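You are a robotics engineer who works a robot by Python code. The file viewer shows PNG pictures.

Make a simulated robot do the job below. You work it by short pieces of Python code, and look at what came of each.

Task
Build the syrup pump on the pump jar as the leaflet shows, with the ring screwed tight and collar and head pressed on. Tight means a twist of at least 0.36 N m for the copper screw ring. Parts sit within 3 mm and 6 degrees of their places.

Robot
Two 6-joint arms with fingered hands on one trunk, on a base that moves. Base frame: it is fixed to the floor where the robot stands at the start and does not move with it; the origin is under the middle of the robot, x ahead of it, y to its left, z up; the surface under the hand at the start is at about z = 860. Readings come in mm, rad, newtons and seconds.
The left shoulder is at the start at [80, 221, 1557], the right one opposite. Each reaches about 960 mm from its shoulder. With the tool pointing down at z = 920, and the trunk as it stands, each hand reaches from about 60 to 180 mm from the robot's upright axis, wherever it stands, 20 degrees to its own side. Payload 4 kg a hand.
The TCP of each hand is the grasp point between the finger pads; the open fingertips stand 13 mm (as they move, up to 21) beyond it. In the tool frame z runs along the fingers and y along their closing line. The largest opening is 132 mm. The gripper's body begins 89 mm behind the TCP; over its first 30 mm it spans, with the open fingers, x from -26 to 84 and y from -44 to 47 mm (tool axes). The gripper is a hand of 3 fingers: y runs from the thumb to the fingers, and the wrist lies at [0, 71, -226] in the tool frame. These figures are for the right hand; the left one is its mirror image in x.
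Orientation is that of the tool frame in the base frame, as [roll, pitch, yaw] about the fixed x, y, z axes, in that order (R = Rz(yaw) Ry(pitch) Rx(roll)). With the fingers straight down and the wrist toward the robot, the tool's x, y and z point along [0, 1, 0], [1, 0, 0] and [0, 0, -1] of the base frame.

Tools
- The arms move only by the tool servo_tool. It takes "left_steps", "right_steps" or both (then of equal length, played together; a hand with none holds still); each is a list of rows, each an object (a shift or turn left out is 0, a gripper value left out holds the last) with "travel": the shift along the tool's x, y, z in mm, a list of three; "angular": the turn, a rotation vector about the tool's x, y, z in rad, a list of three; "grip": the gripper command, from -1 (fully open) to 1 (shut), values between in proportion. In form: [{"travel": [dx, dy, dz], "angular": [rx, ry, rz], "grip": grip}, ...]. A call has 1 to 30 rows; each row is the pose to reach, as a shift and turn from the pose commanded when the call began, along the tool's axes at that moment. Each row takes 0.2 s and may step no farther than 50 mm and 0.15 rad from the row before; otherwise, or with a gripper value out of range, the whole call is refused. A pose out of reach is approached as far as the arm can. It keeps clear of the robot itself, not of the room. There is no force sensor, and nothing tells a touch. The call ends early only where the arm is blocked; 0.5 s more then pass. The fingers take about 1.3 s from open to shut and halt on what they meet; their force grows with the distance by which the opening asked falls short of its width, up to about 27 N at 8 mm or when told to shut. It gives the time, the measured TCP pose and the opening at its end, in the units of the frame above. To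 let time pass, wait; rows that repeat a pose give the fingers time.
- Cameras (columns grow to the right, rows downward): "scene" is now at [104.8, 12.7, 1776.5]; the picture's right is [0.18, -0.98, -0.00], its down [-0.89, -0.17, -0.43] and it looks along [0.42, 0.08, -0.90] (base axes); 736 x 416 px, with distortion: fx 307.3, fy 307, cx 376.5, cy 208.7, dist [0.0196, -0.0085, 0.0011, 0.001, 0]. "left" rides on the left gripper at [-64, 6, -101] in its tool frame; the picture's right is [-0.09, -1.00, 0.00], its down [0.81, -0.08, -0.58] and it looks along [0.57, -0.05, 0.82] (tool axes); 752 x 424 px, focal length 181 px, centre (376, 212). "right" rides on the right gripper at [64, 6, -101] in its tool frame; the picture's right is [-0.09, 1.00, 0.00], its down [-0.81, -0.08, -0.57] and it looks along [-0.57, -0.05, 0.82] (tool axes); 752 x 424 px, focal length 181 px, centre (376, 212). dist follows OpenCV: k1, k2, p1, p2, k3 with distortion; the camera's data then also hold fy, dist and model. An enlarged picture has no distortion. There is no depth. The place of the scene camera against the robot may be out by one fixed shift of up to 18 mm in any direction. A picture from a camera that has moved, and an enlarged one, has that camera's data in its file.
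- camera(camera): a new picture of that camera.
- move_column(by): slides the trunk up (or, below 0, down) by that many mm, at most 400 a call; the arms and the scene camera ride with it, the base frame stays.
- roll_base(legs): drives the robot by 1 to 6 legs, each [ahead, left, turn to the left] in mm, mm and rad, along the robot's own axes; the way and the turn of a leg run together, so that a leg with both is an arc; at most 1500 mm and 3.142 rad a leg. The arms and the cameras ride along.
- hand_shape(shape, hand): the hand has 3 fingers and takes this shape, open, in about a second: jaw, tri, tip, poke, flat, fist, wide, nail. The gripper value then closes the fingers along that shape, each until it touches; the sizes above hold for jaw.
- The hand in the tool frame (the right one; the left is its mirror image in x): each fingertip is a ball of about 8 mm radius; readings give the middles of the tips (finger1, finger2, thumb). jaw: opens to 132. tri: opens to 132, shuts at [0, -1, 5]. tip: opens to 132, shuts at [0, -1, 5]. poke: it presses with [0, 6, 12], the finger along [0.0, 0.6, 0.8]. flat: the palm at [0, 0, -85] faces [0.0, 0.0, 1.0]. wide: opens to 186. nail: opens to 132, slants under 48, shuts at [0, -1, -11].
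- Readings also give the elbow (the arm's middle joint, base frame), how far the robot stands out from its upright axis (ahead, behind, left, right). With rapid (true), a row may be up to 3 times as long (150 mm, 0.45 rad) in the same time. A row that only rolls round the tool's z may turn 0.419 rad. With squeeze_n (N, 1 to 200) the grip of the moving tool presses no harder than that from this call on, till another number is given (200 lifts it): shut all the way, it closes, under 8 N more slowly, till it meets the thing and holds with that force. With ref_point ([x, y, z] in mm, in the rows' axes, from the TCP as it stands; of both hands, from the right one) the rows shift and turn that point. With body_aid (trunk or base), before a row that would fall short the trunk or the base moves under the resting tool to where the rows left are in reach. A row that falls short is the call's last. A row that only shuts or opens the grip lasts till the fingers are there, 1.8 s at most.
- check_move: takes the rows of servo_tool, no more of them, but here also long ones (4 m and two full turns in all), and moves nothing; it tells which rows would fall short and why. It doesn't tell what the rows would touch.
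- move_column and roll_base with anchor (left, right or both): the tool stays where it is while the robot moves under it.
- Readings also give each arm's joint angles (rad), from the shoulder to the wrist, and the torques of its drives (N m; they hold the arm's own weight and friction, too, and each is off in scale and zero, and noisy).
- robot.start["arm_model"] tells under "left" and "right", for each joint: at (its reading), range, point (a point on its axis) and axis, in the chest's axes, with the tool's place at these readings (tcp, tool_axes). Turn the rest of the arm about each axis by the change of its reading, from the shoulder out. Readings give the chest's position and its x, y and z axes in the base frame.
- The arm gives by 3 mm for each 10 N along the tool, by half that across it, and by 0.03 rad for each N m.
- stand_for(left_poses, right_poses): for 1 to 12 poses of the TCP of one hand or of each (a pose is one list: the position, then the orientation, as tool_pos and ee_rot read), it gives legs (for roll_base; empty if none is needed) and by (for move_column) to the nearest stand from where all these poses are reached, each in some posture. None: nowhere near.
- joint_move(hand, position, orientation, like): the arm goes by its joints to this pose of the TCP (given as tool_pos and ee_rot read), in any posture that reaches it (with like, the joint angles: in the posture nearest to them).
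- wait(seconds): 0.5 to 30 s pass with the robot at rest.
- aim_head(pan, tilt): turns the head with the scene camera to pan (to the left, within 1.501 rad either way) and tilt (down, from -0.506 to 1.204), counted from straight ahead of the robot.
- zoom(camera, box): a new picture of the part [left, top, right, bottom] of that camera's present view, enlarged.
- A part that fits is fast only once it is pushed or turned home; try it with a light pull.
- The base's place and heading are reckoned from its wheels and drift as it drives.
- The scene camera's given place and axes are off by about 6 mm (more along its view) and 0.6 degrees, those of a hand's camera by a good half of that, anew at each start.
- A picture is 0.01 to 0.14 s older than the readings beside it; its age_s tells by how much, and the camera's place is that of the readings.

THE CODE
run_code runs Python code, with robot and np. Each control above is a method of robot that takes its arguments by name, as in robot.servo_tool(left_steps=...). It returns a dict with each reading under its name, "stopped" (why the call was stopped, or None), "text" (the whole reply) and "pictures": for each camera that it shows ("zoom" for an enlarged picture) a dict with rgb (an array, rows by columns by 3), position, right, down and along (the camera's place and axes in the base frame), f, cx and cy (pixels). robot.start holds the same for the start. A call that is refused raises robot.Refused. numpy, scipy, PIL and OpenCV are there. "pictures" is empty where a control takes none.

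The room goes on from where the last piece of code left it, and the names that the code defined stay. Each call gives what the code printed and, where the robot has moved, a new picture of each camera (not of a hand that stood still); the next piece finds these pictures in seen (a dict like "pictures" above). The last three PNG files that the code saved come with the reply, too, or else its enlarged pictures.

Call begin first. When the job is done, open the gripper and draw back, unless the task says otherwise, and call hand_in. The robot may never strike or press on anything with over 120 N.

Request:
begin()

```text
The code runs in /workdir/runs/start0.
t: 0.0
left_tool_pos: [442.6, 591.9, 942.3]
left_ee_rot: [-3.138, 0.0, 1.571]
left_gripper_width: 131.8
left_shape: jaw
left_fingertips: [[-12.0, 74.6, 4.7], [11.3, 75.1, 5.6], [0.3, -75.5, 4.4]]
left_joint angles: [0.714, 0.583, 0.0, 0.817, -0.464, -1.927, -0.759]
left_joint torques: [0.04, 17.61, -0.09, 7.4, -0.17, -0.23, -0.03]
left_elbow: [260.8, 376.3, 1264.7]
right_tool_pos: [423.0, -647.8, 942.5]
right_ee_rot: [-3.141, 0.0, 1.57]
right_gripper_width: 131.6
right_shape: jaw
right_fingertips: [[12.2, 74.1, 4.9], [-11.3, 73.9, 5.1], [-0.3, -75.1, 4.3]]
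right_joint angles: [0.805, 0.71, 0.0, 0.586, -0.494, -1.794, -0.792]
right_joint torques: [0.91, 18.87, 0.65, 5.68, 0.01, -0.72, 0.26]
right_elbow: [269.9, -416.2, 1298.5]
trunk travel left (down, up): [-809.0, 31.0]
robot x, y, heading: [-2.1, 2.3, 0.003]
stands out: [580.0, 290.0, 648.0, 703.0]
chest position: [3.9, 0.3, 1556.9]
chest axes: [[1.0, 0.0, -0.0026], [0.0, 1.0, 0.0002], [0.0026, -0.0002, 1.0]]
head pan, tilt: [0.183, 1.127]
at 0 s; pictures: scene, right, left
```

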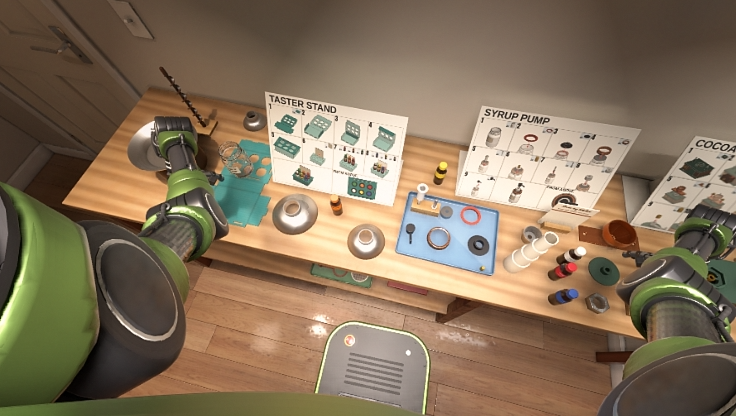

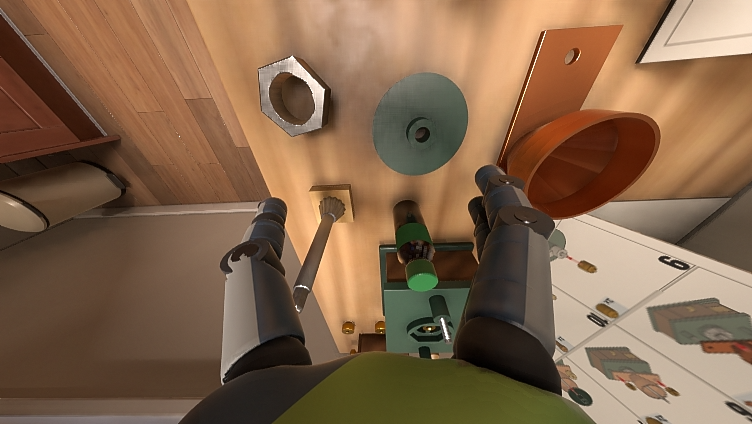

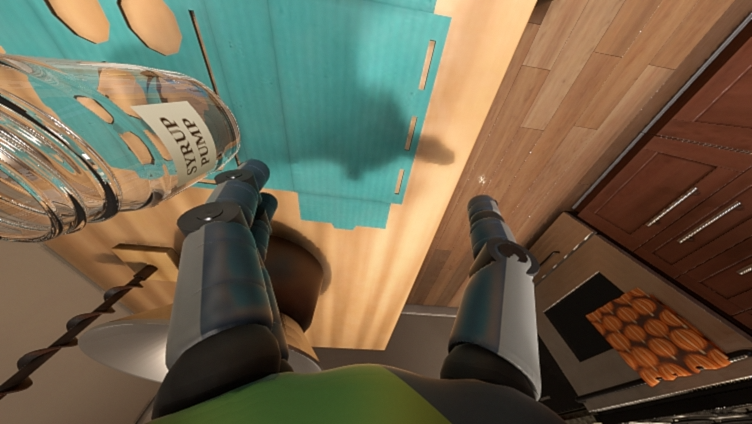

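```python
import numpy as np, cv2
from PIL import Image
def save(p,name):
    Image.fromarray(np.asarray(p['rgb']).astype(np.uint8)).save(name)
r=robot.zoom(camera='scene',box=[450,95,650,225]); save(r['pictures']['zoom'],'a.png')
print({k:v for k,v in r['pictures']['zoom'].items() if k!='rgb'}, r['pictures']['zoom']['rgb'].shape)
r=robot.zoom(camera='scene',box=[385,175,525,285]); save(r['pictures']['zoom'],'b.png')
r=robot.zoom(camera='scene',box=[150,100,350,240]); save(r['pictures']['zoom'],'c.png')
print(robot.start.keys()); print(robot.start['arm_model'])
```

```text
{'position': array([ 104.8,   12.7, 1776.5]), 'right': array([ 1.828e-01, -9.831e-01, -7.000e-04]), 'down': array([-0.8896, -0.1651, -0.4258]), 'along': array([ 0.4186,  0.0784, -0.9048]), 'f': 985.3, 'cx': -182.4, 'cy': 363.7, 'age_s': 0.046} (416, 736, 3)
dict_keys(['stopped', 'text', 't', 'left_tool_pos', 'left_ee_rot', 'left_gripper_width', 'left_shape', 'left_fingertips', 'left_joint angles', 'left_joint torques', 'left_elbow', 'right_tool_pos', 'right_ee_rot', 'right_gripper_width', 'right_shape', 'right_fingertips', 'right_joint angles', 'right_joint torques', 'right_elbow', 'trunk travel left (down, up)', 'robot x, y, heading', 'stands out', 'chest position', 'chest axes', 'head pan, tilt', 'pictures', 'arm_model'])
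{'left': {'at': [0.71297, 0.58311, 0.0, 0.81769, -0.46408, -1.92667, -0.75835], 'range': [[-1.8675, 1.8675], [-1.15192, 2.16421], [0.0, 0.0], [0.03491, 2.56563], [-2.86234, 2.86234], [-2.00713, 2.00713], [-3.00197, 3.00197]], 'point': [[75.6, 221.1, 103.9], [75.9, 221.1, 0.3], [123.0, 261.6, -93.5], [256.8, 376.8, -291.4], [333.7, 443.2, -347.1], [507.2, 593.1, -386.0], [462.4, 593.1, -439.9]], 'axis': [[-0.0026, 0.0002, 1.0], [0.6541, -0.7564, 0.0019], [0.0, 0.0, 0.0], [0.6541, -0.7564, 0.0019], [-0.7459, -0.6447, 0.1674], [0.5288, -0.726, -0.4396], [0.6395, 0.0002, 0.7688]], 'slides': [False, False, False, False, False, False, False], 'tcp': [437.4, 593.1, -612.0], 'tool_axes': [[-0.0001, 1.0, -0.0002], [1.0, 0.0001, 0.0043], [0.0043, -0.0002, -1.0]]}, 'right': {'at': [0.80407, 0.71122, 0.0, 0.5873, -0.49358, -1.79507, -0.79168], 'range': [[-1.8675, 1.8675], [-1.15192, 2.16421], [0.0, 0.0], [0.03491, 2.56563], [-2.86234, 2.86234], [-2.00713, 2.00713], [-3.00197, 3.00197]], 'point': [[75.6, -220.5, 104.0], [75.9, -220.5, 0.4], [127.1, -273.4, -84.7], [266.3, -417.6, -258.4], [332.6, -486.1, -324.2], [488.1, -647.5, -386.3], [443.4, -647.5, -440.2]], 'axis': [[0.0026, -0.0002, -1.0], [-0.7202, -0.6938, -0.0018], [0.0, 0.0, 0.0], [-0.7202, -0.6938, -0.0018], [0.6689, -0.6937, -0.2671], [-0.547, -0.7027, 0.455], [-0.6395, 0.0, -0.7688]], 'slides': [False, False, False, False, False, False, False], 'tcp': [418.4, -647.5, -612.3], 'tool_axes': [[0.0, 1.0, 0.0], [1.0, 0.0, 0.0043], [0.0043, 0.0, -1.0]]}}
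at 0 s; pictures: a.png, b.png, c.png
```

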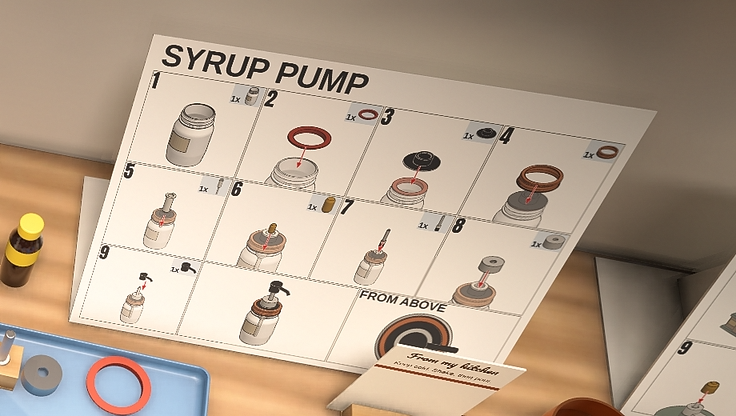

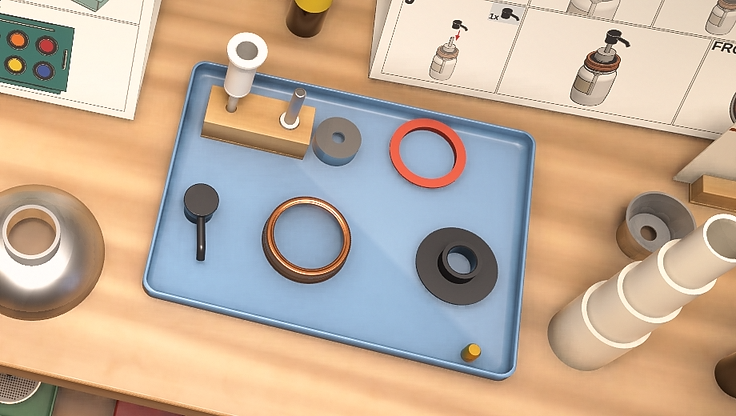

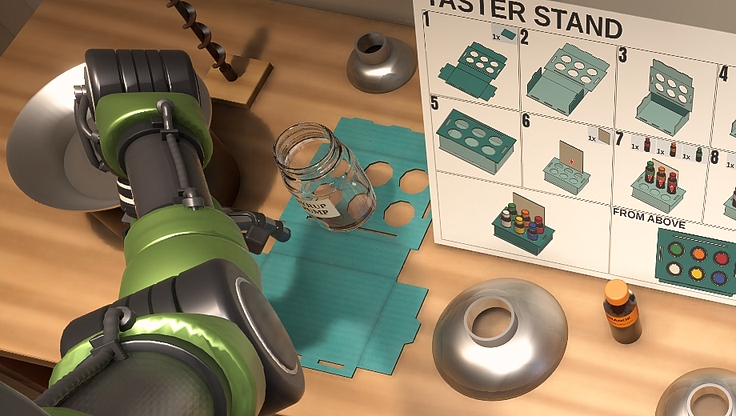

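```python
r=robot.zoom(camera='scene',box=[470,112,560,172]); save(r['pictures']['zoom'],'a.png')
r=robot.zoom(camera='scene',box=[545,120,635,180]); save(r['pictures']['zoom'],'b.png')
r=robot.zoom(camera='scene',box=[460,160,600,225]); save(r['pictures']['zoom'],'c.png')
```

```text
at 0 s; pictures: a.png, b.png, c.png
```

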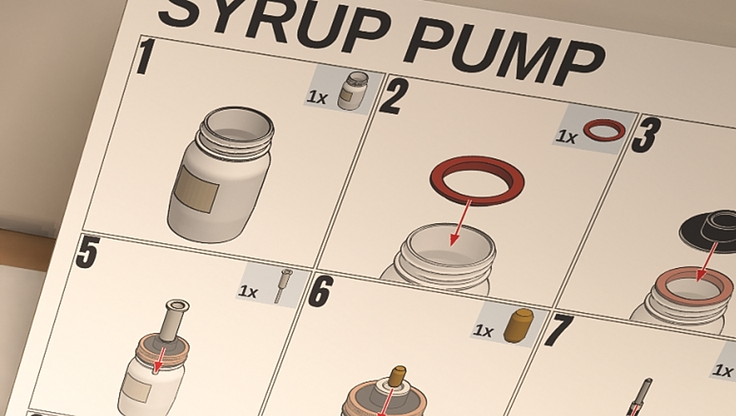

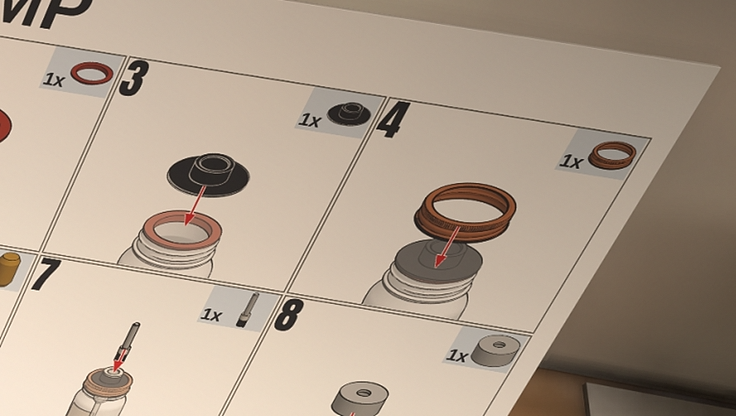

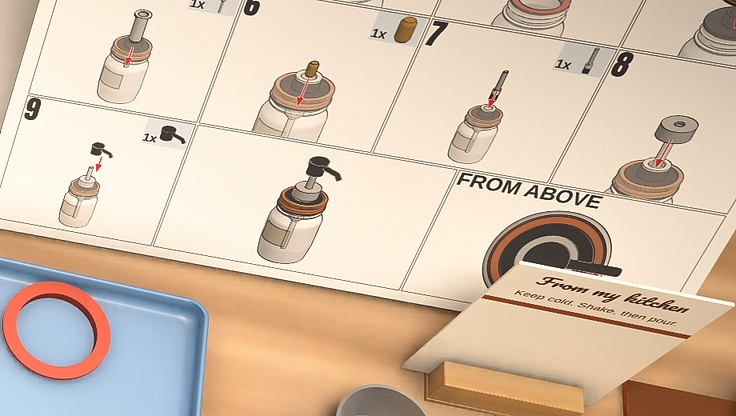

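```python
r=robot.zoom(camera='scene',box=[495,175,545,210]); save(r['pictures']['zoom'],'a.png')
r=robot.zoom(camera='scene',box=[535,182,595,220]); save(r['pictures']['zoom'],'b.png')
r=robot.zoom(camera='scene',box=[458,170,508,205]); save(r['pictures']['zoom'],'c.png')
```

```text
at 0 s; pictures: a.png, b.png, c.png
```

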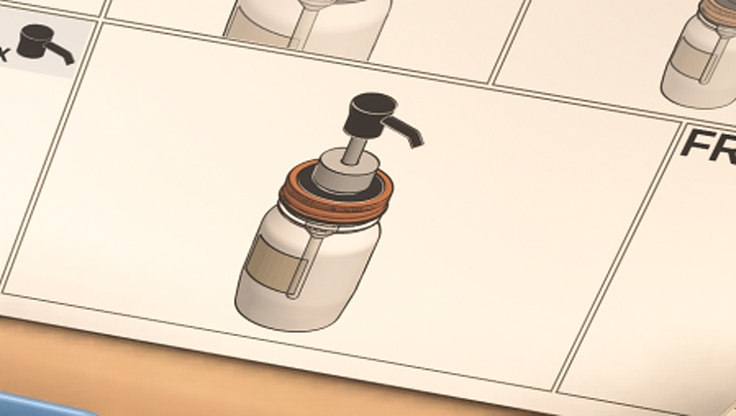

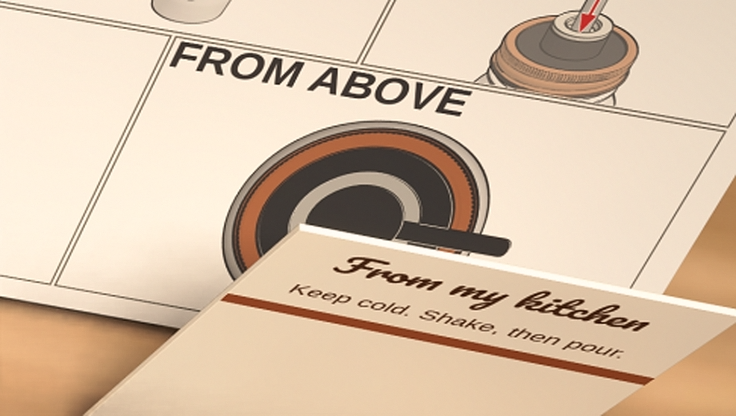

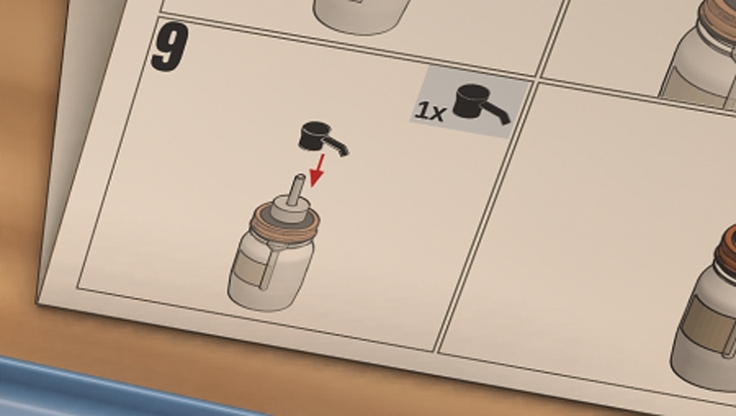

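```python
r=robot.zoom(camera='scene',box=[465,145,540,185]); save(r['pictures']['zoom'],'a.png')
r=robot.zoom(camera='scene',box=[535,155,615,198]); save(r['pictures']['zoom'],'b.png')
r=robot.zoom(camera='scene',box=[400,178,470,228]); save(r['pictures']['zoom'],'c.png')
```

```text
at 0 s; pictures: a.png, b.png, c.png
```

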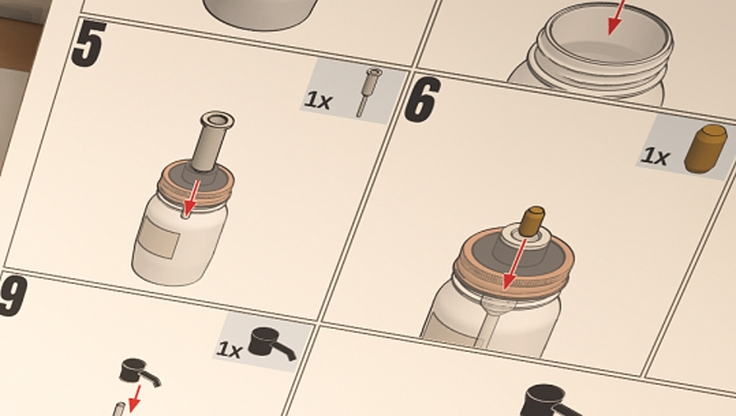

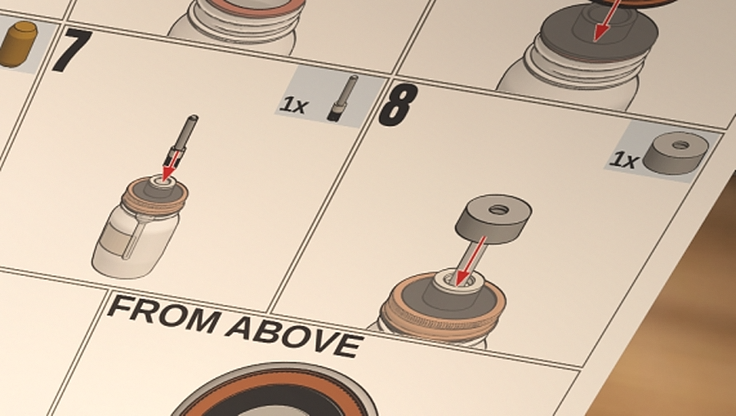

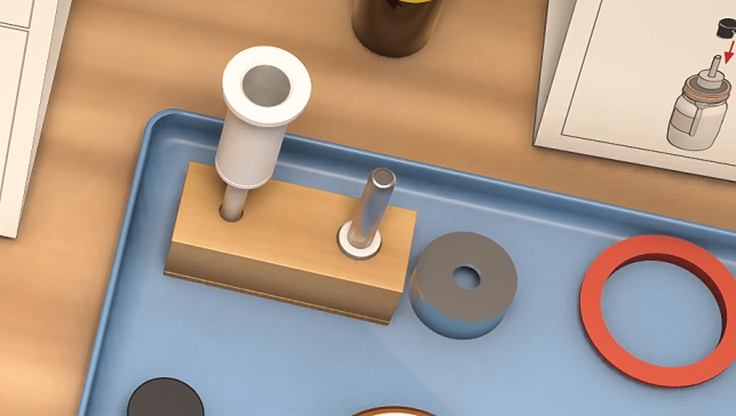

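```python
from scipy.spatial.transform import Rotation as Rot
def camR(p): return np.array([p['right'],p['down'],p['along']],float)  # rows
def proj(p,X):
    X=np.atleast_2d(np.asarray(X,float)); c=(X-np.array(p['position']))@camR(p).T
    x=c[:,0]/c[:,2]; y=c[:,1]/c[:,2]
    if p.get('dist') is not None:
        k1,k2,p1,p2,k3=p['dist']; r2=x*x+y*y; f=1+k1*r2+k2*r2**2+k3*r2**3
        x,y=x*f+2*p1*x*y+p2*(r2+2*x*x), y*f+p1*(r2+2*y*y)+2*p2*x*y
    return np.c_[p['cx']+p['f']*x, p['cy']+p.get('fy',p['f'])*y]
def ray(p,u,v):
    x=(u-p['cx'])/p['f']; y=(v-p['cy'])/p.get('fy',p['f'])
    if p.get('dist') is not None:
        q=cv2.undistortPoints(np.array([[[x,y]]],float),np.eye(3),np.array(p['dist'],float))[0,0]; x,y=q
    d=np.array([x,y,1.])@camR(p); return np.array(p['position'],float), d/np.linalg.norm(d)
def onz(p,u,v,z):
    o,d=ray(p,u,v); return o+d*(z-o[2])/d[2]
def tri(rays):
    A=np.zeros((3,3)); b=np.zeros(3)
    for o,d in rays:
        M=np.eye(3)-np.outer(d,d); A+=M; b+=M@o
    X=np.linalg.solve(A,b)
    return X,[round(float(np.linalg.norm(np.cross(X-o,d))),2) for o,d in rays]
def topdown(p,x0,x1,y0,y1,z,s=1.0,grid=50):
    # picture: up = +x, left = +y
    H=int((x1-x0)*s); W=int((y1-y0)*s)
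    xs=x1-(np.arange(H)+.5)/s; ys=y1-(np.arange(W)+.5)/s
    X,Y=np.meshgrid(xs,ys,indexing='ij')
    uv=proj(p,np.c_[X.ravel(),Y.ravel(),np.full(X.size,z)]).astype(np.float32)
    im=cv2.remap(np.ascontiguousarray(p['rgb']).astype(np.uint8),uv[:,0].reshape(H,W),uv[:,1].reshape(H,W),cv2.INTER_CUBIC)
    if grid:
        for x in range(int(np.ceil(x0/grid))*grid,int(x1)+1,grid):
            r=int((x1-x)*s); cv2.line(im,(0,r),(8,r),(0,255,255),1); cv2.putText(im,str(x),(10,r+4),0,0.35,(0,255,255),1)
            for y in range(int(np.ceil(y0/grid))*grid,int(y1)+1,grid):
                cv2.circle(im,(int((y1-y)*s),r),1,(0,255,255),-1)
        for y in range(int(np.ceil(y0/grid))*grid,int(y1)+1,grid):
            c=int((y1-y)*s); cv2.putText(im,str(y),(c-10,10),0,0.35,(0,255,255),1)
    return im
def saveim(im,name): Image.fromarray(im).save(name)
p=robot.start['pictures']['scene']; print({k:v for k,v in p.items() if k!='rgb'})
saveim(topdown(p,250,900,-50,950,860,1.2),'a.png')
saveim(topdown(p,250,900,-800,200,860,1.2),'b.png')
```

```text
{'position': array([ 104.8,   12.7, 1776.5]), 'right': array([ 1.828e-01, -9.831e-01, -7.000e-04]), 'down': array([-0.8896, -0.1651, -0.4258]), 'along': array([ 0.4186,  0.0784, -0.9048]), 'f': 307.3, 'cx': 376.5, 'cy': 208.7, 'fy': 307.0, 'dist': array([ 0.0196, -0.0085,  0.0011,  0.001 ,  0.    ]), 'model': 'radial', 'age_s': 0.046}
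at 0 s; pictures: a.png, b.png
```

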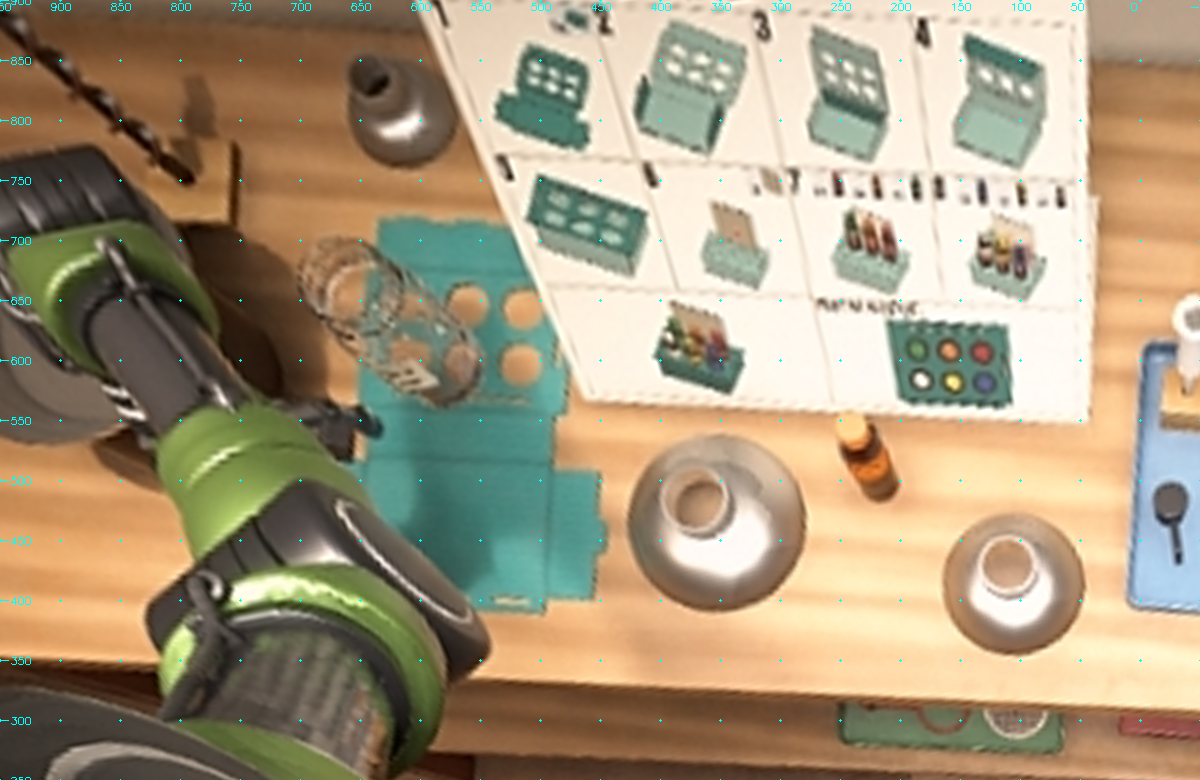

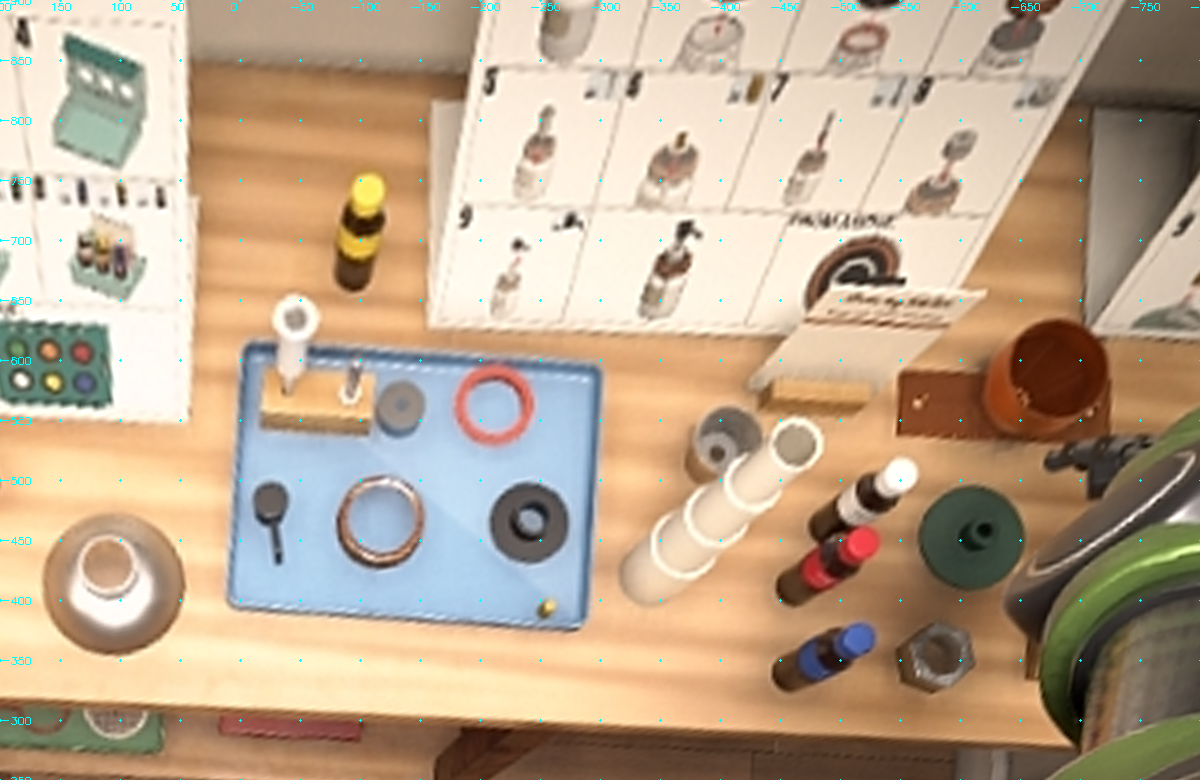

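```python
import time
from scipy.optimize import least_squares
AM=robot.start['arm_model']
ST={k:v for k,v in robot.start.items()}
def upd(r):
    for k,v in r.items():
        if k not in('pictures',): ST[k]=v
    return r
def rpy2R(e): return Rot.from_euler('xyz',e).as_matrix()
def R2rpy(R): return Rot.from_matrix(R).as_euler('xyz')
def rv(v): return Rot.from_rotvec(v).as_matrix()
def pose(h,s=None):
    s=s or ST
    return np.array(s[h+'_tool_pos'],float), rpy2R(s[h+'_ee_rot'])
def fk_chest(h,q,full=False):
    m=AM[h]; R=np.eye(3); t=np.zeros(3); pts=[];axs=[]
    for i in range(7):
        a=np.array(m['axis'][i],float); p=np.array(m['point'][i],float)
        pts.append(R@p+t); axs.append(R@a)
        if np.linalg.norm(a)<.5: continue
        Ri=rv(a/np.linalg.norm(a)*(q[i]-m['at'][i]))
        t=R@(p-Ri@p)+t; R=R@Ri
    P=R@np.array(m['tcp'])+t; Rt=R@np.array(m['tool_axes']).T
    return (P,Rt,np.array(pts),np.array(axs)) if full else (P,Rt)
def chest(s=None):
    s=s or ST
    return np.array(s['chest position'],float), np.array(s['chest axes'],float).T
def fk(h,q,ch=None):
    c,C=ch or chest(); P,R,pts,axs=fk_chest(h,q,True); return c+C@P, C@R, c+pts@C.T, axs@C.T
IDX=[0,1,3,4,5,6]
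def ik(h,P,R,q0=None,ch=None):
    ch=ch or chest()
    q=np.array(q0 if q0 is not None else ST[h+'_joint angles'],float)
    rg=np.array(AM[h]['range'])
    for it in range(60):
        p,r,pts,axs=fk(h,q,ch)
        e=np.r_[(P-p)/300,Rot.from_matrix(R@r.T).as_rotvec()]
        if np.linalg.norm(e)<2e-4: break
        J=np.array([np.r_[np.cross(axs[i],p-pts[i])/300,axs[i]] for i in IDX]).T
        dq=J.T@np.linalg.solve(J@J.T+1e-3*np.eye(6),e)
        dq*=min(1,0.4/np.abs(dq).max())
        q[IDX]+=dq; q=np.clip(q,rg[:,0],rg[:,1])
    return q,np.linalg.norm(e)
def ikall(h,P,R,ch=None,n=12):
    rg=np.array(AM[h]['range']); out=[]; rs=np.random.RandomState(0)
    for k in range(n):
        q0=rg[:,0]+(rg[:,1]-rg[:,0])*(.1+.8*rs.rand(7))
        q,e=ik(h,P,R,q0,ch)
        if e<2e-3 and not any(np.abs(q-o).max()<.1 for o in out): out.append(q)
    return out
def Rdown(yaw_deg):
    # yaw_deg: heading of the tool's y axis (thumb -> fingers) in the base frame
    a=np.radians(yaw_deg); y=np.array([np.cos(a),np.sin(a),0]); z=np.array([0,0,-1.]); return np.c_[np.cross(y,z),y,z]
np.set_printoptions(precision=3,suppress=True,linewidth=160)
for h in('left','right'): print(fk(h,ST[h+'_joint angles'])[:2],pose(h))
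for P in ([465,-150,880],[400,150,1000]):
  for yaw in range(-180,180,30):
    print(P,yaw,[np.round(q,2).tolist() for q in ikall('right',np.array(P,float),Rdown(yaw),n=8)])
```

```text
(array([439.065, 593.581, 943.647]), array([[-0.001,  1.   ,  0.001],
       [ 1.   ,  0.001, -0.001],
       [-0.001,  0.001, -1.   ]])) (array([442.6, 591.9, 942.3]), array([[-0.   ,  1.   , -0.004],
       [ 1.   ,  0.   , -0.   ],
       [ 0.   , -0.004, -1.   ]]))
(array([ 419.576, -646.73 ,  942.336]), array([[ 0.   ,  1.   ,  0.   ],
       [ 1.   , -0.   ,  0.001],
       [ 0.001,  0.   , -1.   ]])) (array([ 423. , -647.8,  942.5]), array([[ 0.001,  1.   , -0.001],
       [ 1.   , -0.001,  0.   ],
       [ 0.   , -0.001, -1.   ]]))
[465, -150, 880] -180 [[-0.22, -0.14, 0.0, 1.6, -0.2, -0.79, -2.83]]
[465, -150, 880] -150 [[-0.11, -0.13, 0.0, 1.59, -2.78, 0.84, -0.57], [-0.11, -0.13, 0.0, 1.59, 0.36, -0.84, 2.57]]
[465, -150, 880] -120 [[-0.03, -0.06, 0.0, 1.53, -2.49, 1.14, -1.2], [-0.03, -0.06, 0.0, 1.53, 0.65, -1.14, 1.94]]
[465, -150, 880] -90 [[0.0, 0.03, 0.0, 1.42, -2.44, 1.48, -1.65], [0.0, 0.03, 0.0, 1.42, 0.7, -1.48, 1.49]]
[465, -150, 880] -60 [[-0.02, 0.13, 0.0, 1.3, -2.53, 1.77, -2.05], [-0.02, 0.13, 0.0, 1.3, 0.61, -1.77, 1.09]]
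[465, -150, 880] -30 [[-0.08, 0.21, 0.0, 1.19, -2.73, 1.98, -2.49], [-0.08, 0.21, 0.0, 1.19, 0.41, -1.98, 0.65]]
[465, -150, 880] 0 []
[465, -150, 880] 30 []
[465, -150, 880] 60 [[-0.3, 0.19, 0.0, 1.22, 2.66, 1.93, 2.35], [-0.3, 0.19, 0.0, 1.22, -0.48, -1.93, -0.8]]
[465, -150, 880] 90 [[-0.35, 0.1, 0.0, 1.34, 2.49, 1.69, 1.93], [-0.35, 0.1, 0.0, 1.34, -0.65, -1.69, -1.22]]
[465, -150, 880] 120 [[-0.36, 0.0, 0.0, 1.46, 2.44, 1.38, 1.52], [-0.36, 0.0, 0.0, 1.46, -0.7, -1.38, -1.62]]
[465, -150, 880] 150 [[-0.31, -0.09, 0.0, 1.55, 2.55, 1.04, 1.03], [-0.31, -0.09, 0.0, 1.55, -0.59, -1.04, -2.11]]
[400, 150, 1000] -180 [[-0.98, 0.18, 0.0, 1.59, 2.57, 1.37, 0.98], [-0.98, 0.18, 0.0, 1.59, -0.58, -1.37, -2.16]]
[400, 150, 1000] -150 [[-0.91, 0.12, 0.0, 1.67, -0.27, -1.14, -2.72]]
[400, 150, 1000] -120 [[-0.83, 0.11, 0.0, 1.68, 0.16, -1.11, 2.9]]
[400, 150, 1000] -90 [[-0.75, 0.16, 0.0, 1.62, -2.63, 1.3, -0.84], [-0.75, 0.16, 0.0, 1.62, 0.51, -1.3, 2.3]]
[400, 150, 1000] -60 [[-0.72, 0.25, 0.0, 1.5, -2.46, 1.59, -1.31], [-0.72, 0.24, 0.0, 1.5, 0.68, -1.59, 1.83]]
[400, 150, 1000] -30 [[-0.72, 0.35, 0.0, 1.36, -2.45, 1.88, -1.74], [-0.72, 0.35, 0.0, 1.36, 0.69, -1.88, 1.4]]
[400, 150, 1000] 0 []
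[400, 150, 1000] 30 []
[400, 150, 1000] 60 []
[400, 150, 1000] 90 []
[400, 150, 1000] 120 [[-0.99, 0.38, 0.0, 1.32, 2.47, 1.96, 1.86], [-0.99, 0.38, 0.0, 1.32, -0.67, -1.96, -1.28]]
[400, 150, 1000] 150 [[-1.0, 0.27, 0.0, 1.46, 2.44, 1.67, 1.43], [-1.0, 0.27, 0.0, 1.47, -0.7, -1.67, -1.71]]
at 0 s; pictures: none, as the robot has not moved
```

```python
LOG=[]
def rows_to(h,P,R=None,step=30,astep=0.12,grip=None,n=None):
    p0,R0=pose(h); R=R0 if R is None else R
    d=R0.T@(np.array(P,float)-p0); w=Rot.from_matrix(R0.T@R).as_rotvec()
    n=n or max(1,int(np.ceil(max(np.linalg.norm(d)/step,np.linalg.norm(w)/astep))))
    rows=[]
    for i in range(1,n+1):
        r={'travel':(d*i/n).tolist(),'angular':(w*i/n).tolist()}
        if grip is not None: r['grip']=grip
        rows.append(r)
    return rows
def servo(h,rows,**kw):
    r=upd(robot.servo_tool(**{h+'_steps':rows},**kw)); LOG.append(r['text'])
    if r['stopped']: print('STOPPED',r['stopped'])
    return r
def move(h,P,R=None,step=30,astep=0.12,grip=None,fix=0,**kw):
    P=np.array(P,float); R=pose(h)[1] if R is None else R
    while True:
        rows=rows_to(h,P,R,step,astep,grip)
        r=servo(h,rows[:30],**kw)
        if r['stopped'] or len(rows)<=30: break
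    for i in range(fix):
        if r['stopped']: break
        p,Q=pose(h)
        if np.linalg.norm(p-P)<0.3 and Rot.from_matrix(Q.T@R).magnitude()<0.003: break
        r=servo(h,rows_to(h,P,R,step,astep),**kw)
    return r
def shift(h,d,step=30,**kw):
    p,R=pose(h); return move(h,p+np.array(d,float),R,step,**kw)
def show(h):
    p,R=pose(h); print(h,'pos',p,'rpy',np.array(ST[h+'_ee_rot']),'w',ST[h+'_gripper_width'],'q',ST[h+'_joint angles'],'tq',ST[h+'_joint torques'])
rl=rows_to('left',pose('left')[0]+[0,0,190],n=8); rr=rows_to('right',pose('right')[0]+[0,0,190],n=8)
print(robot.check_move(left_steps=rl,right_steps=rr)['text'])
```

```text
left hand would fall short: row 2, 3, 4, 5, 6, 7, 8 (row 2: joint 5 at its end (1 is at the shoulder); short by 21.0 mm and 0.0 rad; no clear posture reaches the last pose from here; it does with the base 212.0 mm ahead and -212.0 to the left; with body_aid the robot looks for a place from which the rows are in reach)
right hand would fall short: row 3, 4, 5, 6, 7, 8 (row 3: joint 5 at its end (1 is at the shoulder); short by 10.0 mm and 0.0 rad; no clear posture reaches the last pose from here; it does with the base 450.0 mm ahead and 0.0 to the left; with body_aid the robot looks for a place from which the rows are in reach)
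left fingertips at the last pose, as now bent (base frame): [[514.0, 581.0, 1128.0], [514.0, 605.0, 1128.0], [365.0, 593.0, 1129.0]]
right fingertips at the last pose, as now bent (base frame): [[496.0, -635.0, 1128.0], [496.0, -659.0, 1128.0], [347.0, -647.0, 1129.0]]
at 0 s; pictures: scene
```

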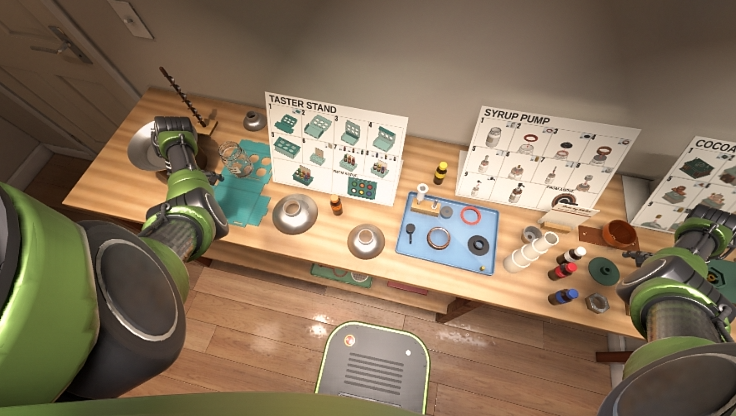

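```python
def jrows(h,qs):
    q0=np.array(ST[h+'_joint angles']); p0,R0=fk(h,q0)[:2]; rows=[]
    for q in qs:
        p,R=fk(h,q)[:2]
        rows.append({'travel':(R0.T@(p-p0)).tolist(),'angular':Rot.from_matrix(R0.T@R).as_rotvec().tolist()})
    return rows
def liftq(h,dz,n=10):
    q=np.array(ST[h+'_joint angles']); p0=fk(h,q)[0]; qs=[]
    for i in range(1,n+1):
        def f(x):
            qq=q.copy(); qq[[0,1,3]]=x; return fk(h,qq)[0]-(p0+[0,0,dz*i/n])
        s=least_squares(f,q[[0,1,3]]); q=q.copy(); q[[0,1,3]]=s.x; qs.append(q)
    return qs
ql=liftq('left',220); qr=liftq('right',220)
for h,qs in(('left',ql),('right',qr)):
    for q in qs[1::2]:
        p,R,pts,_=fk(h,q); print(h,q,p,R[:,2],'wrist',pts[5],'finger',p+R@[0,82,5])
print(robot.check_move(left_steps=jrows('left',ql),right_steps=jrows('right',qr))['text'])
```

```text
left [ 0.714  0.327  0.     1.368 -0.464 -1.927 -0.759] [439.065 593.581 987.647] [ 0.221  0.19  -0.957] wrist [ 458.158  549.246 1219.203] finger [ 520.121  592.818 1001.006]
left [ 0.714  0.242  0.     1.603 -0.464 -1.927 -0.759] [ 439.065  593.581 1031.647] [ 0.327  0.281 -0.902] wrist [ 432.154  526.712 1258.427] finger [ 518.099  591.066 1053.927]
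left [ 0.714  0.191  0.     1.78  -0.464 -1.927 -0.759] [ 439.065  593.581 1075.647] [ 0.409  0.353 -0.841] wrist [ 410.979  508.362 1294.501] finger [ 515.644  588.939 1105.027]
left [ 0.714  0.16   0.     1.925 -0.464 -1.927 -0.759] [ 439.065  593.581 1119.647] [ 0.479  0.413 -0.774] wrist [ 392.51   492.358 1328.297] finger [ 512.844  586.512 1155.085]
left [ 0.714  0.146  0.     2.048 -0.464 -1.927 -0.759] [ 439.065  593.581 1163.647] [ 0.539  0.466 -0.702] wrist [ 375.978  478.033 1360.159] finger [ 509.736  583.819 1204.383]
right [ 0.805  0.979  0.     0.159 -0.494 -1.794 -0.792] [ 419.576 -646.73   986.336] [-0.109  0.115 -0.987] wrist [ 514.345 -672.199 1201.521] finger [ 500.547 -645.656  972.49 ]
right [ 0.805  1.142  0.    -0.065 -0.494 -1.794 -0.792] [ 419.576 -646.73  1030.336] [-0.15   0.158 -0.976] wrist [ 523.33  -681.542 1239.997] finger [ 499.89  -644.972 1013.141]
right [ 0.805  1.279  0.    -0.234 -0.494 -1.794 -0.792] [ 419.576 -646.73  1074.336] [-0.172  0.181 -0.968] wrist [ 528.012 -686.41  1280.738] finger [ 499.484 -644.549 1055.384]
right [ 0.805  1.403  0.    -0.373 -0.494 -1.794 -0.792] [ 419.576 -646.73  1118.336] [-0.182  0.191 -0.965] wrist [ 530.101 -688.581 1323.195] finger [ 499.287 -644.344 1098.598]
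right [ 0.805  1.52   0.    -0.491 -0.494 -1.794 -0.792] [ 419.576 -646.73  1162.336] [-0.182  0.192 -0.964] wrist [ 530.228 -688.713 1367.099] finger [ 499.275 -644.331 1142.55 ]
right hand would fall short: row 5, 6, 7, 8, 9, 10 (row 5: joint 5 at its end (1 is at the shoulder); short by 21.0 mm and 0.017 rad; no clear posture reaches the last pose from here; with body_aid the robot looks for a place from which the rows are in reach)
left fingertips at the last pose, as now bent (base frame): [[507.0, 573.0, 1194.0], [504.0, 594.0, 1205.0], [381.0, 605.0, 1120.0]]
right fingertips at the last pose, as now bent (base frame): [[494.0, -633.0, 1147.0], [494.0, -657.0, 1142.0], [348.0, -648.0, 1173.0]]
at 0 s; pictures: scene
```

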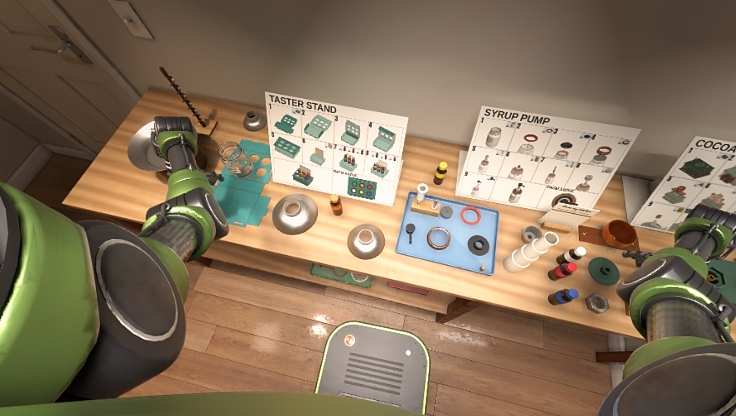

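```python
p,R=pose('right'); ax=np.array([-0.72,-0.694,0])
rr=rows_to('right',p+[0,0,220],rv(ax*0.6)@R,n=10)
print((rv(ax*0.6)@R)[:,2], ik('right',p+[0,0,220],rv(ax*0.6)@R))
rl=jrows('left',ql)
c=robot.check_move(left_steps=rl,right_steps=rr); print(c['text']); print(c.keys())
if 'short' not in c['text']:
    r=upd(robot.servo_tool(left_steps=rl,right_steps=rr)); print(r['text'])
```

```text
[ 0.391 -0.407 -0.826] (array([ 0.801,  0.326,  0.   ,  1.848, -0.545, -2.007, -0.934]), np.float64(0.038139968783374556))
right hand would fall short: row 7, 8, 9, 10 (row 7: joint 5 at its end (1 is at the shoulder); short by 24.0 mm and 0.052 rad; no clear posture reaches the last pose from here; it does with the base 100.0 mm ahead and 0.0 to the left; it does with the tool turned by [-0.017, -0.244, 0.105] rad about the base axes; with body_aid the robot looks for a place from which the rows are in reach)
left fingertips at the last pose, as now bent (base frame): [[507.0, 573.0, 1194.0], [504.0, 594.0, 1205.0], [381.0, 605.0, 1120.0]]
right fingertips at the last pose, as now bent (base frame): [[493.0, -632.0, 1183.0], [491.0, -654.0, 1193.0], [355.0, -655.0, 1130.0]]
dict_keys(['stopped', 'text', 'right hand would fall short', 'left fingertips at the last pose, as now bent (base frame)', 'right fingertips at the last pose, as now bent (base frame)', 'pictures'])
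at 0 s; pictures: scene
```

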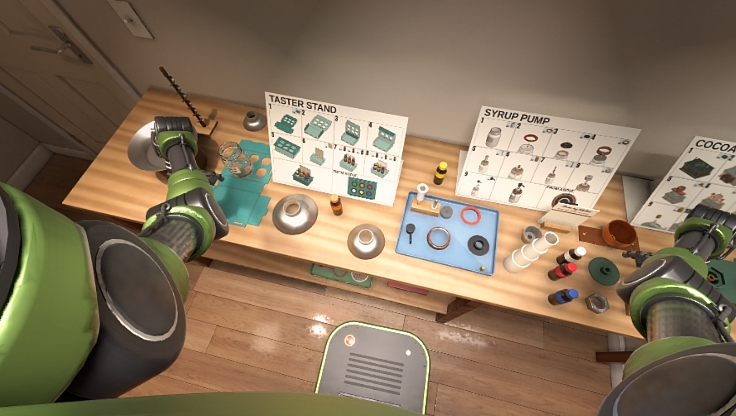

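```python
p,R=pose('right')
rr=rows_to('right',p+[0,0,220],rv(ax*0.9)@R,n=10)
for i in range(1,11): print(ik('right',p+[0,0,22*i],rv(ax*0.09*i)@R))
c=robot.check_move(left_steps=rl,right_steps=rr); print(c['text'])
if 'short' not in c['text']:
    r=upd(robot.servo_tool(left_steps=rl,right_steps=rr)); print(r['text'])
```

```text
(array([ 0.801,  0.583,  0.   ,  0.89 , -0.505, -1.872, -0.831]), np.float64(3.850753822051518e-05))
(array([ 0.801,  0.493,  0.   ,  1.108, -0.511, -1.906, -0.851]), np.float64(7.956058447637065e-05))
(array([ 0.801,  0.425,  0.   ,  1.28 , -0.514, -1.917, -0.857]), np.float64(6.2063406389146436e-06))
(array([ 0.801,  0.369,  0.   ,  1.423, -0.514, -1.915, -0.856]), np.float64(1.1174947633801089e-05))
(array([ 0.801,  0.32 ,  0.   ,  1.548, -0.511, -1.904, -0.849]), np.float64(0.00019218141465904916))
(array([ 0.801,  0.277,  0.   ,  1.658, -0.508, -1.884, -0.837]), np.float64(2.438533244347163e-06))
(array([ 0.801,  0.239,  0.   ,  1.756, -0.504, -1.857, -0.821]), np.float64(4.1819792325832855e-06))
(array([ 0.801,  0.203,  0.   ,  1.844, -0.499, -1.824, -0.803]), np.float64(6.964937456516012e-05))
(array([ 0.801,  0.171,  0.   ,  1.922, -0.494, -1.785, -0.781]), np.float64(7.172018707076063e-07))
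(array([ 0.8  ,  0.141,  0.   ,  1.992, -0.49 , -1.741, -0.757]), np.float64(2.5637537131962864e-06))
every row is in reach
left fingertips at the last pose, as now bent (base frame): [[507.0, 573.0, 1194.0], [504.0, 594.0, 1205.0], [381.0, 605.0, 1120.0]]
right fingertips at the last pose, as now bent (base frame): [[487.0, -627.0, 1193.0], [483.0, -646.0, 1207.0], [363.0, -664.0, 1120.0]]
Traceback (most recent call last):
  File "code10", line 7, in <module>
    r=upd(robot.servo_tool(left_steps=rl,right_steps=rr)); print(r['text'])
          ~~~~~~~~~~~~~~~~^^^^^^^^^^^^^^^^^^^^^^^^^^^^^^
Refused: row 1 steps farther than a row can; nothing moved
at 0 s; pictures: scene
```

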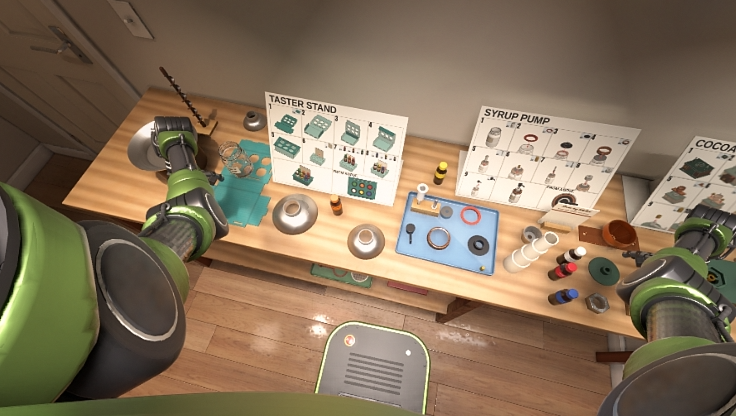

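```python
ql=liftq('left',220,n=20); rl=jrows('left',ql)
rr=rows_to('right',p+[0,0,220],rv(ax*0.9)@R,n=20)
r=upd(robot.servo_tool(left_steps=rl,right_steps=rr)); print(r['text'])
```

```text
t: 5.5
left_tool_pos: [442.0, 591.5, 1164.2]
left_ee_rot: [2.492, -0.487, 1.736]
left_gripper_width: 131.8
left_shape: jaw
left_fingertips: [[-12.0, 74.6, 4.7], [11.3, 75.1, 5.6], [0.3, -75.5, 4.4]]
left_joint angles: [0.709, 0.147, 0.0, 2.051, -0.469, -1.932, -0.759]
left_joint torques: [0.07, 9.95, -0.1, 7.78, -0.12, 0.52, 0.02]
left_elbow: [149.8, 281.0, 1191.0]
right_tool_pos: [421.1, -647.0, 1164.2]
right_ee_rot: [2.422, 0.598, 1.343]
right_gripper_width: 131.6
right_shape: jaw
right_fingertips: [[12.2, 74.1, 4.9], [-11.3, 73.9, 5.1], [-0.3, -75.1, 4.3]]
right_joint angles: [0.805, 0.133, 0.0, 2.005, -0.487, -1.742, -0.763]
right_joint torques: [0.53, 9.7, 0.28, 6.45, -0.02, 0.12, 0.31]
right_elbow: [141.4, -283.7, 1190.3]
left joints allow a turn about the tool's z of: [2.269, -0.175]
right joints allow a turn about the tool's z of: [3.84, -1.92]
trunk travel left (down, up): [-809.0, 31.0]
robot x, y, heading: [-2.1, 2.3, 0.003]
stands out: [520.0, 290.0, 617.0, 677.0]
chest position: [3.1, -0.1, 1557.6]
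chest axes: [[1.0, 0.0, -0.0017], [0.0, 1.0, 0.0001], [0.0017, -0.0001, 1.0]]
head pan, tilt: [0.183, 1.127]
at 6 s; pictures: scene, right, left
```

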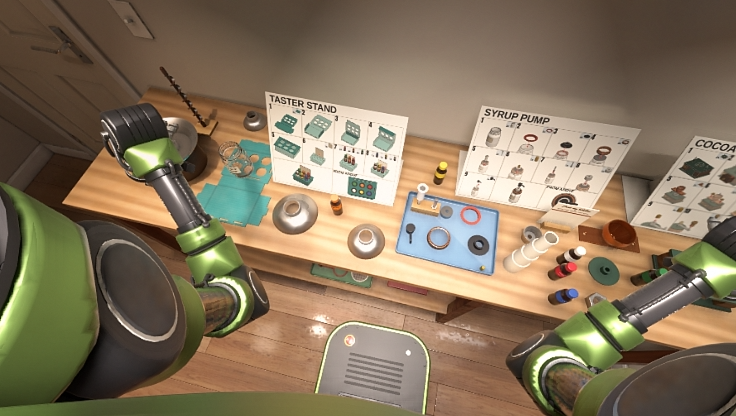

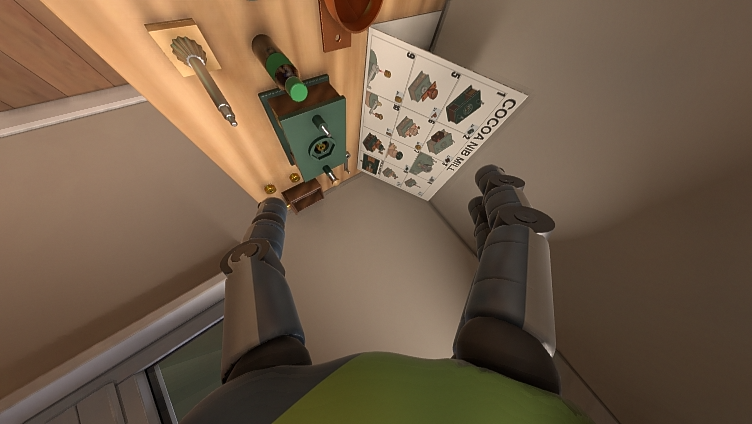

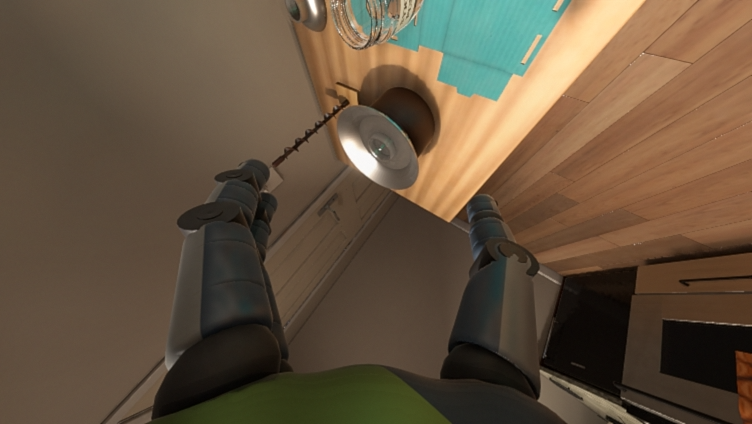

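```python
def Rside(head_deg,tilt_deg,h='left'):
    a=np.radians(head_deg); t=np.radians(tilt_deg)
    z=np.array([np.cos(a)*np.cos(t),np.sin(a)*np.cos(t),-np.sin(t)])
    y=np.array([-np.sin(a),np.cos(a),0])*(1 if h=='left' else -1)
    return np.c_[np.cross(y,z),y,z]
def Z(cam,box,name=None):
    p=robot.zoom(camera=cam,box=[float(b) for b in box])['pictures']['zoom']
    if name: save(p,name)
    return p
pj=Z('scene',[195,130,285,190],'a.png')
pw=Z('scene',[260,180,410,280],'b.png')
c0,C0=chest()
for b in ([0,0],[-100,0],[-100,100]):
    ch=(c0+[b[0],b[1],0],C0); print('base',b)
    for hd in (0,-30,-60,-90):
        for t in (10,30):
            s=ikall('left',np.array([395,228,915.]),Rside(hd,t),ch,n=6)
            print(' ',hd,t,[(np.round(q,2).tolist(),np.round(fk('left',q,ch)[2][3]).tolist()) for q in s if q[5]<0])
for hd in (0,20,40):
    for t in (10,30):
        s=ikall('left',np.array([598,590,915.]),Rside(hd,t),n=6)
        print('jar',hd,t,[(np.round(q,2).tolist(),np.round(fk('left',q)[2][3]).tolist()) for q in s])
```

```text
base [0, 0]
  0 10 [([0.7, -0.42, 0.0, 1.31, 1.57, -1.35, -0.56], [-12.0, 145.0, 1200.0])]
  0 30 [([0.57, -0.5, 0.0, 1.62, 1.3, -1.21, 0.0], [-45.0, 140.0, 1211.0])]
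  -30 10 [([0.85, -0.15, 0.0, 1.11, 1.15, -1.89, -0.6], [67.0, 207.0, 1181.0])]
  -30 30 [([0.74, -0.26, 0.0, 1.46, 1.02, -1.82, -0.18], [35.0, 181.0, 1186.0])]
  -60 10 []
  -60 30 []
  -90 10 []
  -90 30 []
base [-100, 0]
  0 10 [([0.38, -0.23, 0.0, 1.18, 1.75, -1.1, -0.52], [-65.0, 203.0, 1184.0])]
  0 30 [([0.34, -0.29, 0.0, 1.49, 1.33, -1.02, 0.15], [-88.0, 197.0, 1188.0])]
  -30 10 [([0.61, 0.06, 0.0, 0.88, 1.3, -1.7, -0.55], [29.0, 255.0, 1186.0])]
  -30 30 [([0.53, -0.05, 0.0, 1.27, 1.11, -1.66, -0.07], [-4.0, 231.0, 1181.0])]
  -60 10 []
  -60 30 [([0.51, 0.28, 0.0, 0.84, 0.83, -1.99, -0.41], [103.0, 290.0, 1209.0])]
  -90 10 []
  -90 30 []
base [-100, 100]
  0 10 [([-0.11, -0.26, 0.0, 1.2, 2.17, -0.73, -0.72], [-80.0, 328.0, 1186.0])]
  0 30 [([-0.1, -0.32, 0.0, 1.51, 1.42, -0.62, 0.25], [-103.0, 329.0, 1190.0])]
  -30 10 [([0.3, -0.07, 0.0, 1.03, 1.49, -1.46, -0.49], [-9.0, 324.0, 1181.0])]
  -30 30 [([0.23, -0.15, 0.0, 1.37, 1.21, -1.4, 0.04], [-39.0, 317.0, 1181.0])]
  -60 10 [([0.35, 0.39, 0.0, 0.37, 1.08, -1.83, -0.79], [147.0, 383.0, 1226.0])]
  -60 30 [([0.29, 0.15, 0.0, 1.03, 0.98, -1.86, -0.23], [69.0, 347.0, 1193.0])]
  -90 10 []
  -90 30 []
jar 0 10 []
jar 0 30 []
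jar 20 10 []
jar 20 30 [([0.87, 0.53, 0.0, 0.43, -1.76, 1.13, 2.99], [223.0, 391.0, 1254.0]), ([0.87, 0.53, 0.0, 0.43, 1.38, -1.13, -0.15], [223.0, 391.0, 1254.0])]
jar 40 10 []
jar 40 30 [([0.74, 0.3, 0.0, 0.81, 1.47, -0.74, 0.1], [189.0, 321.0, 1211.0])]
at 6 s; pictures: a.png, b.png
```

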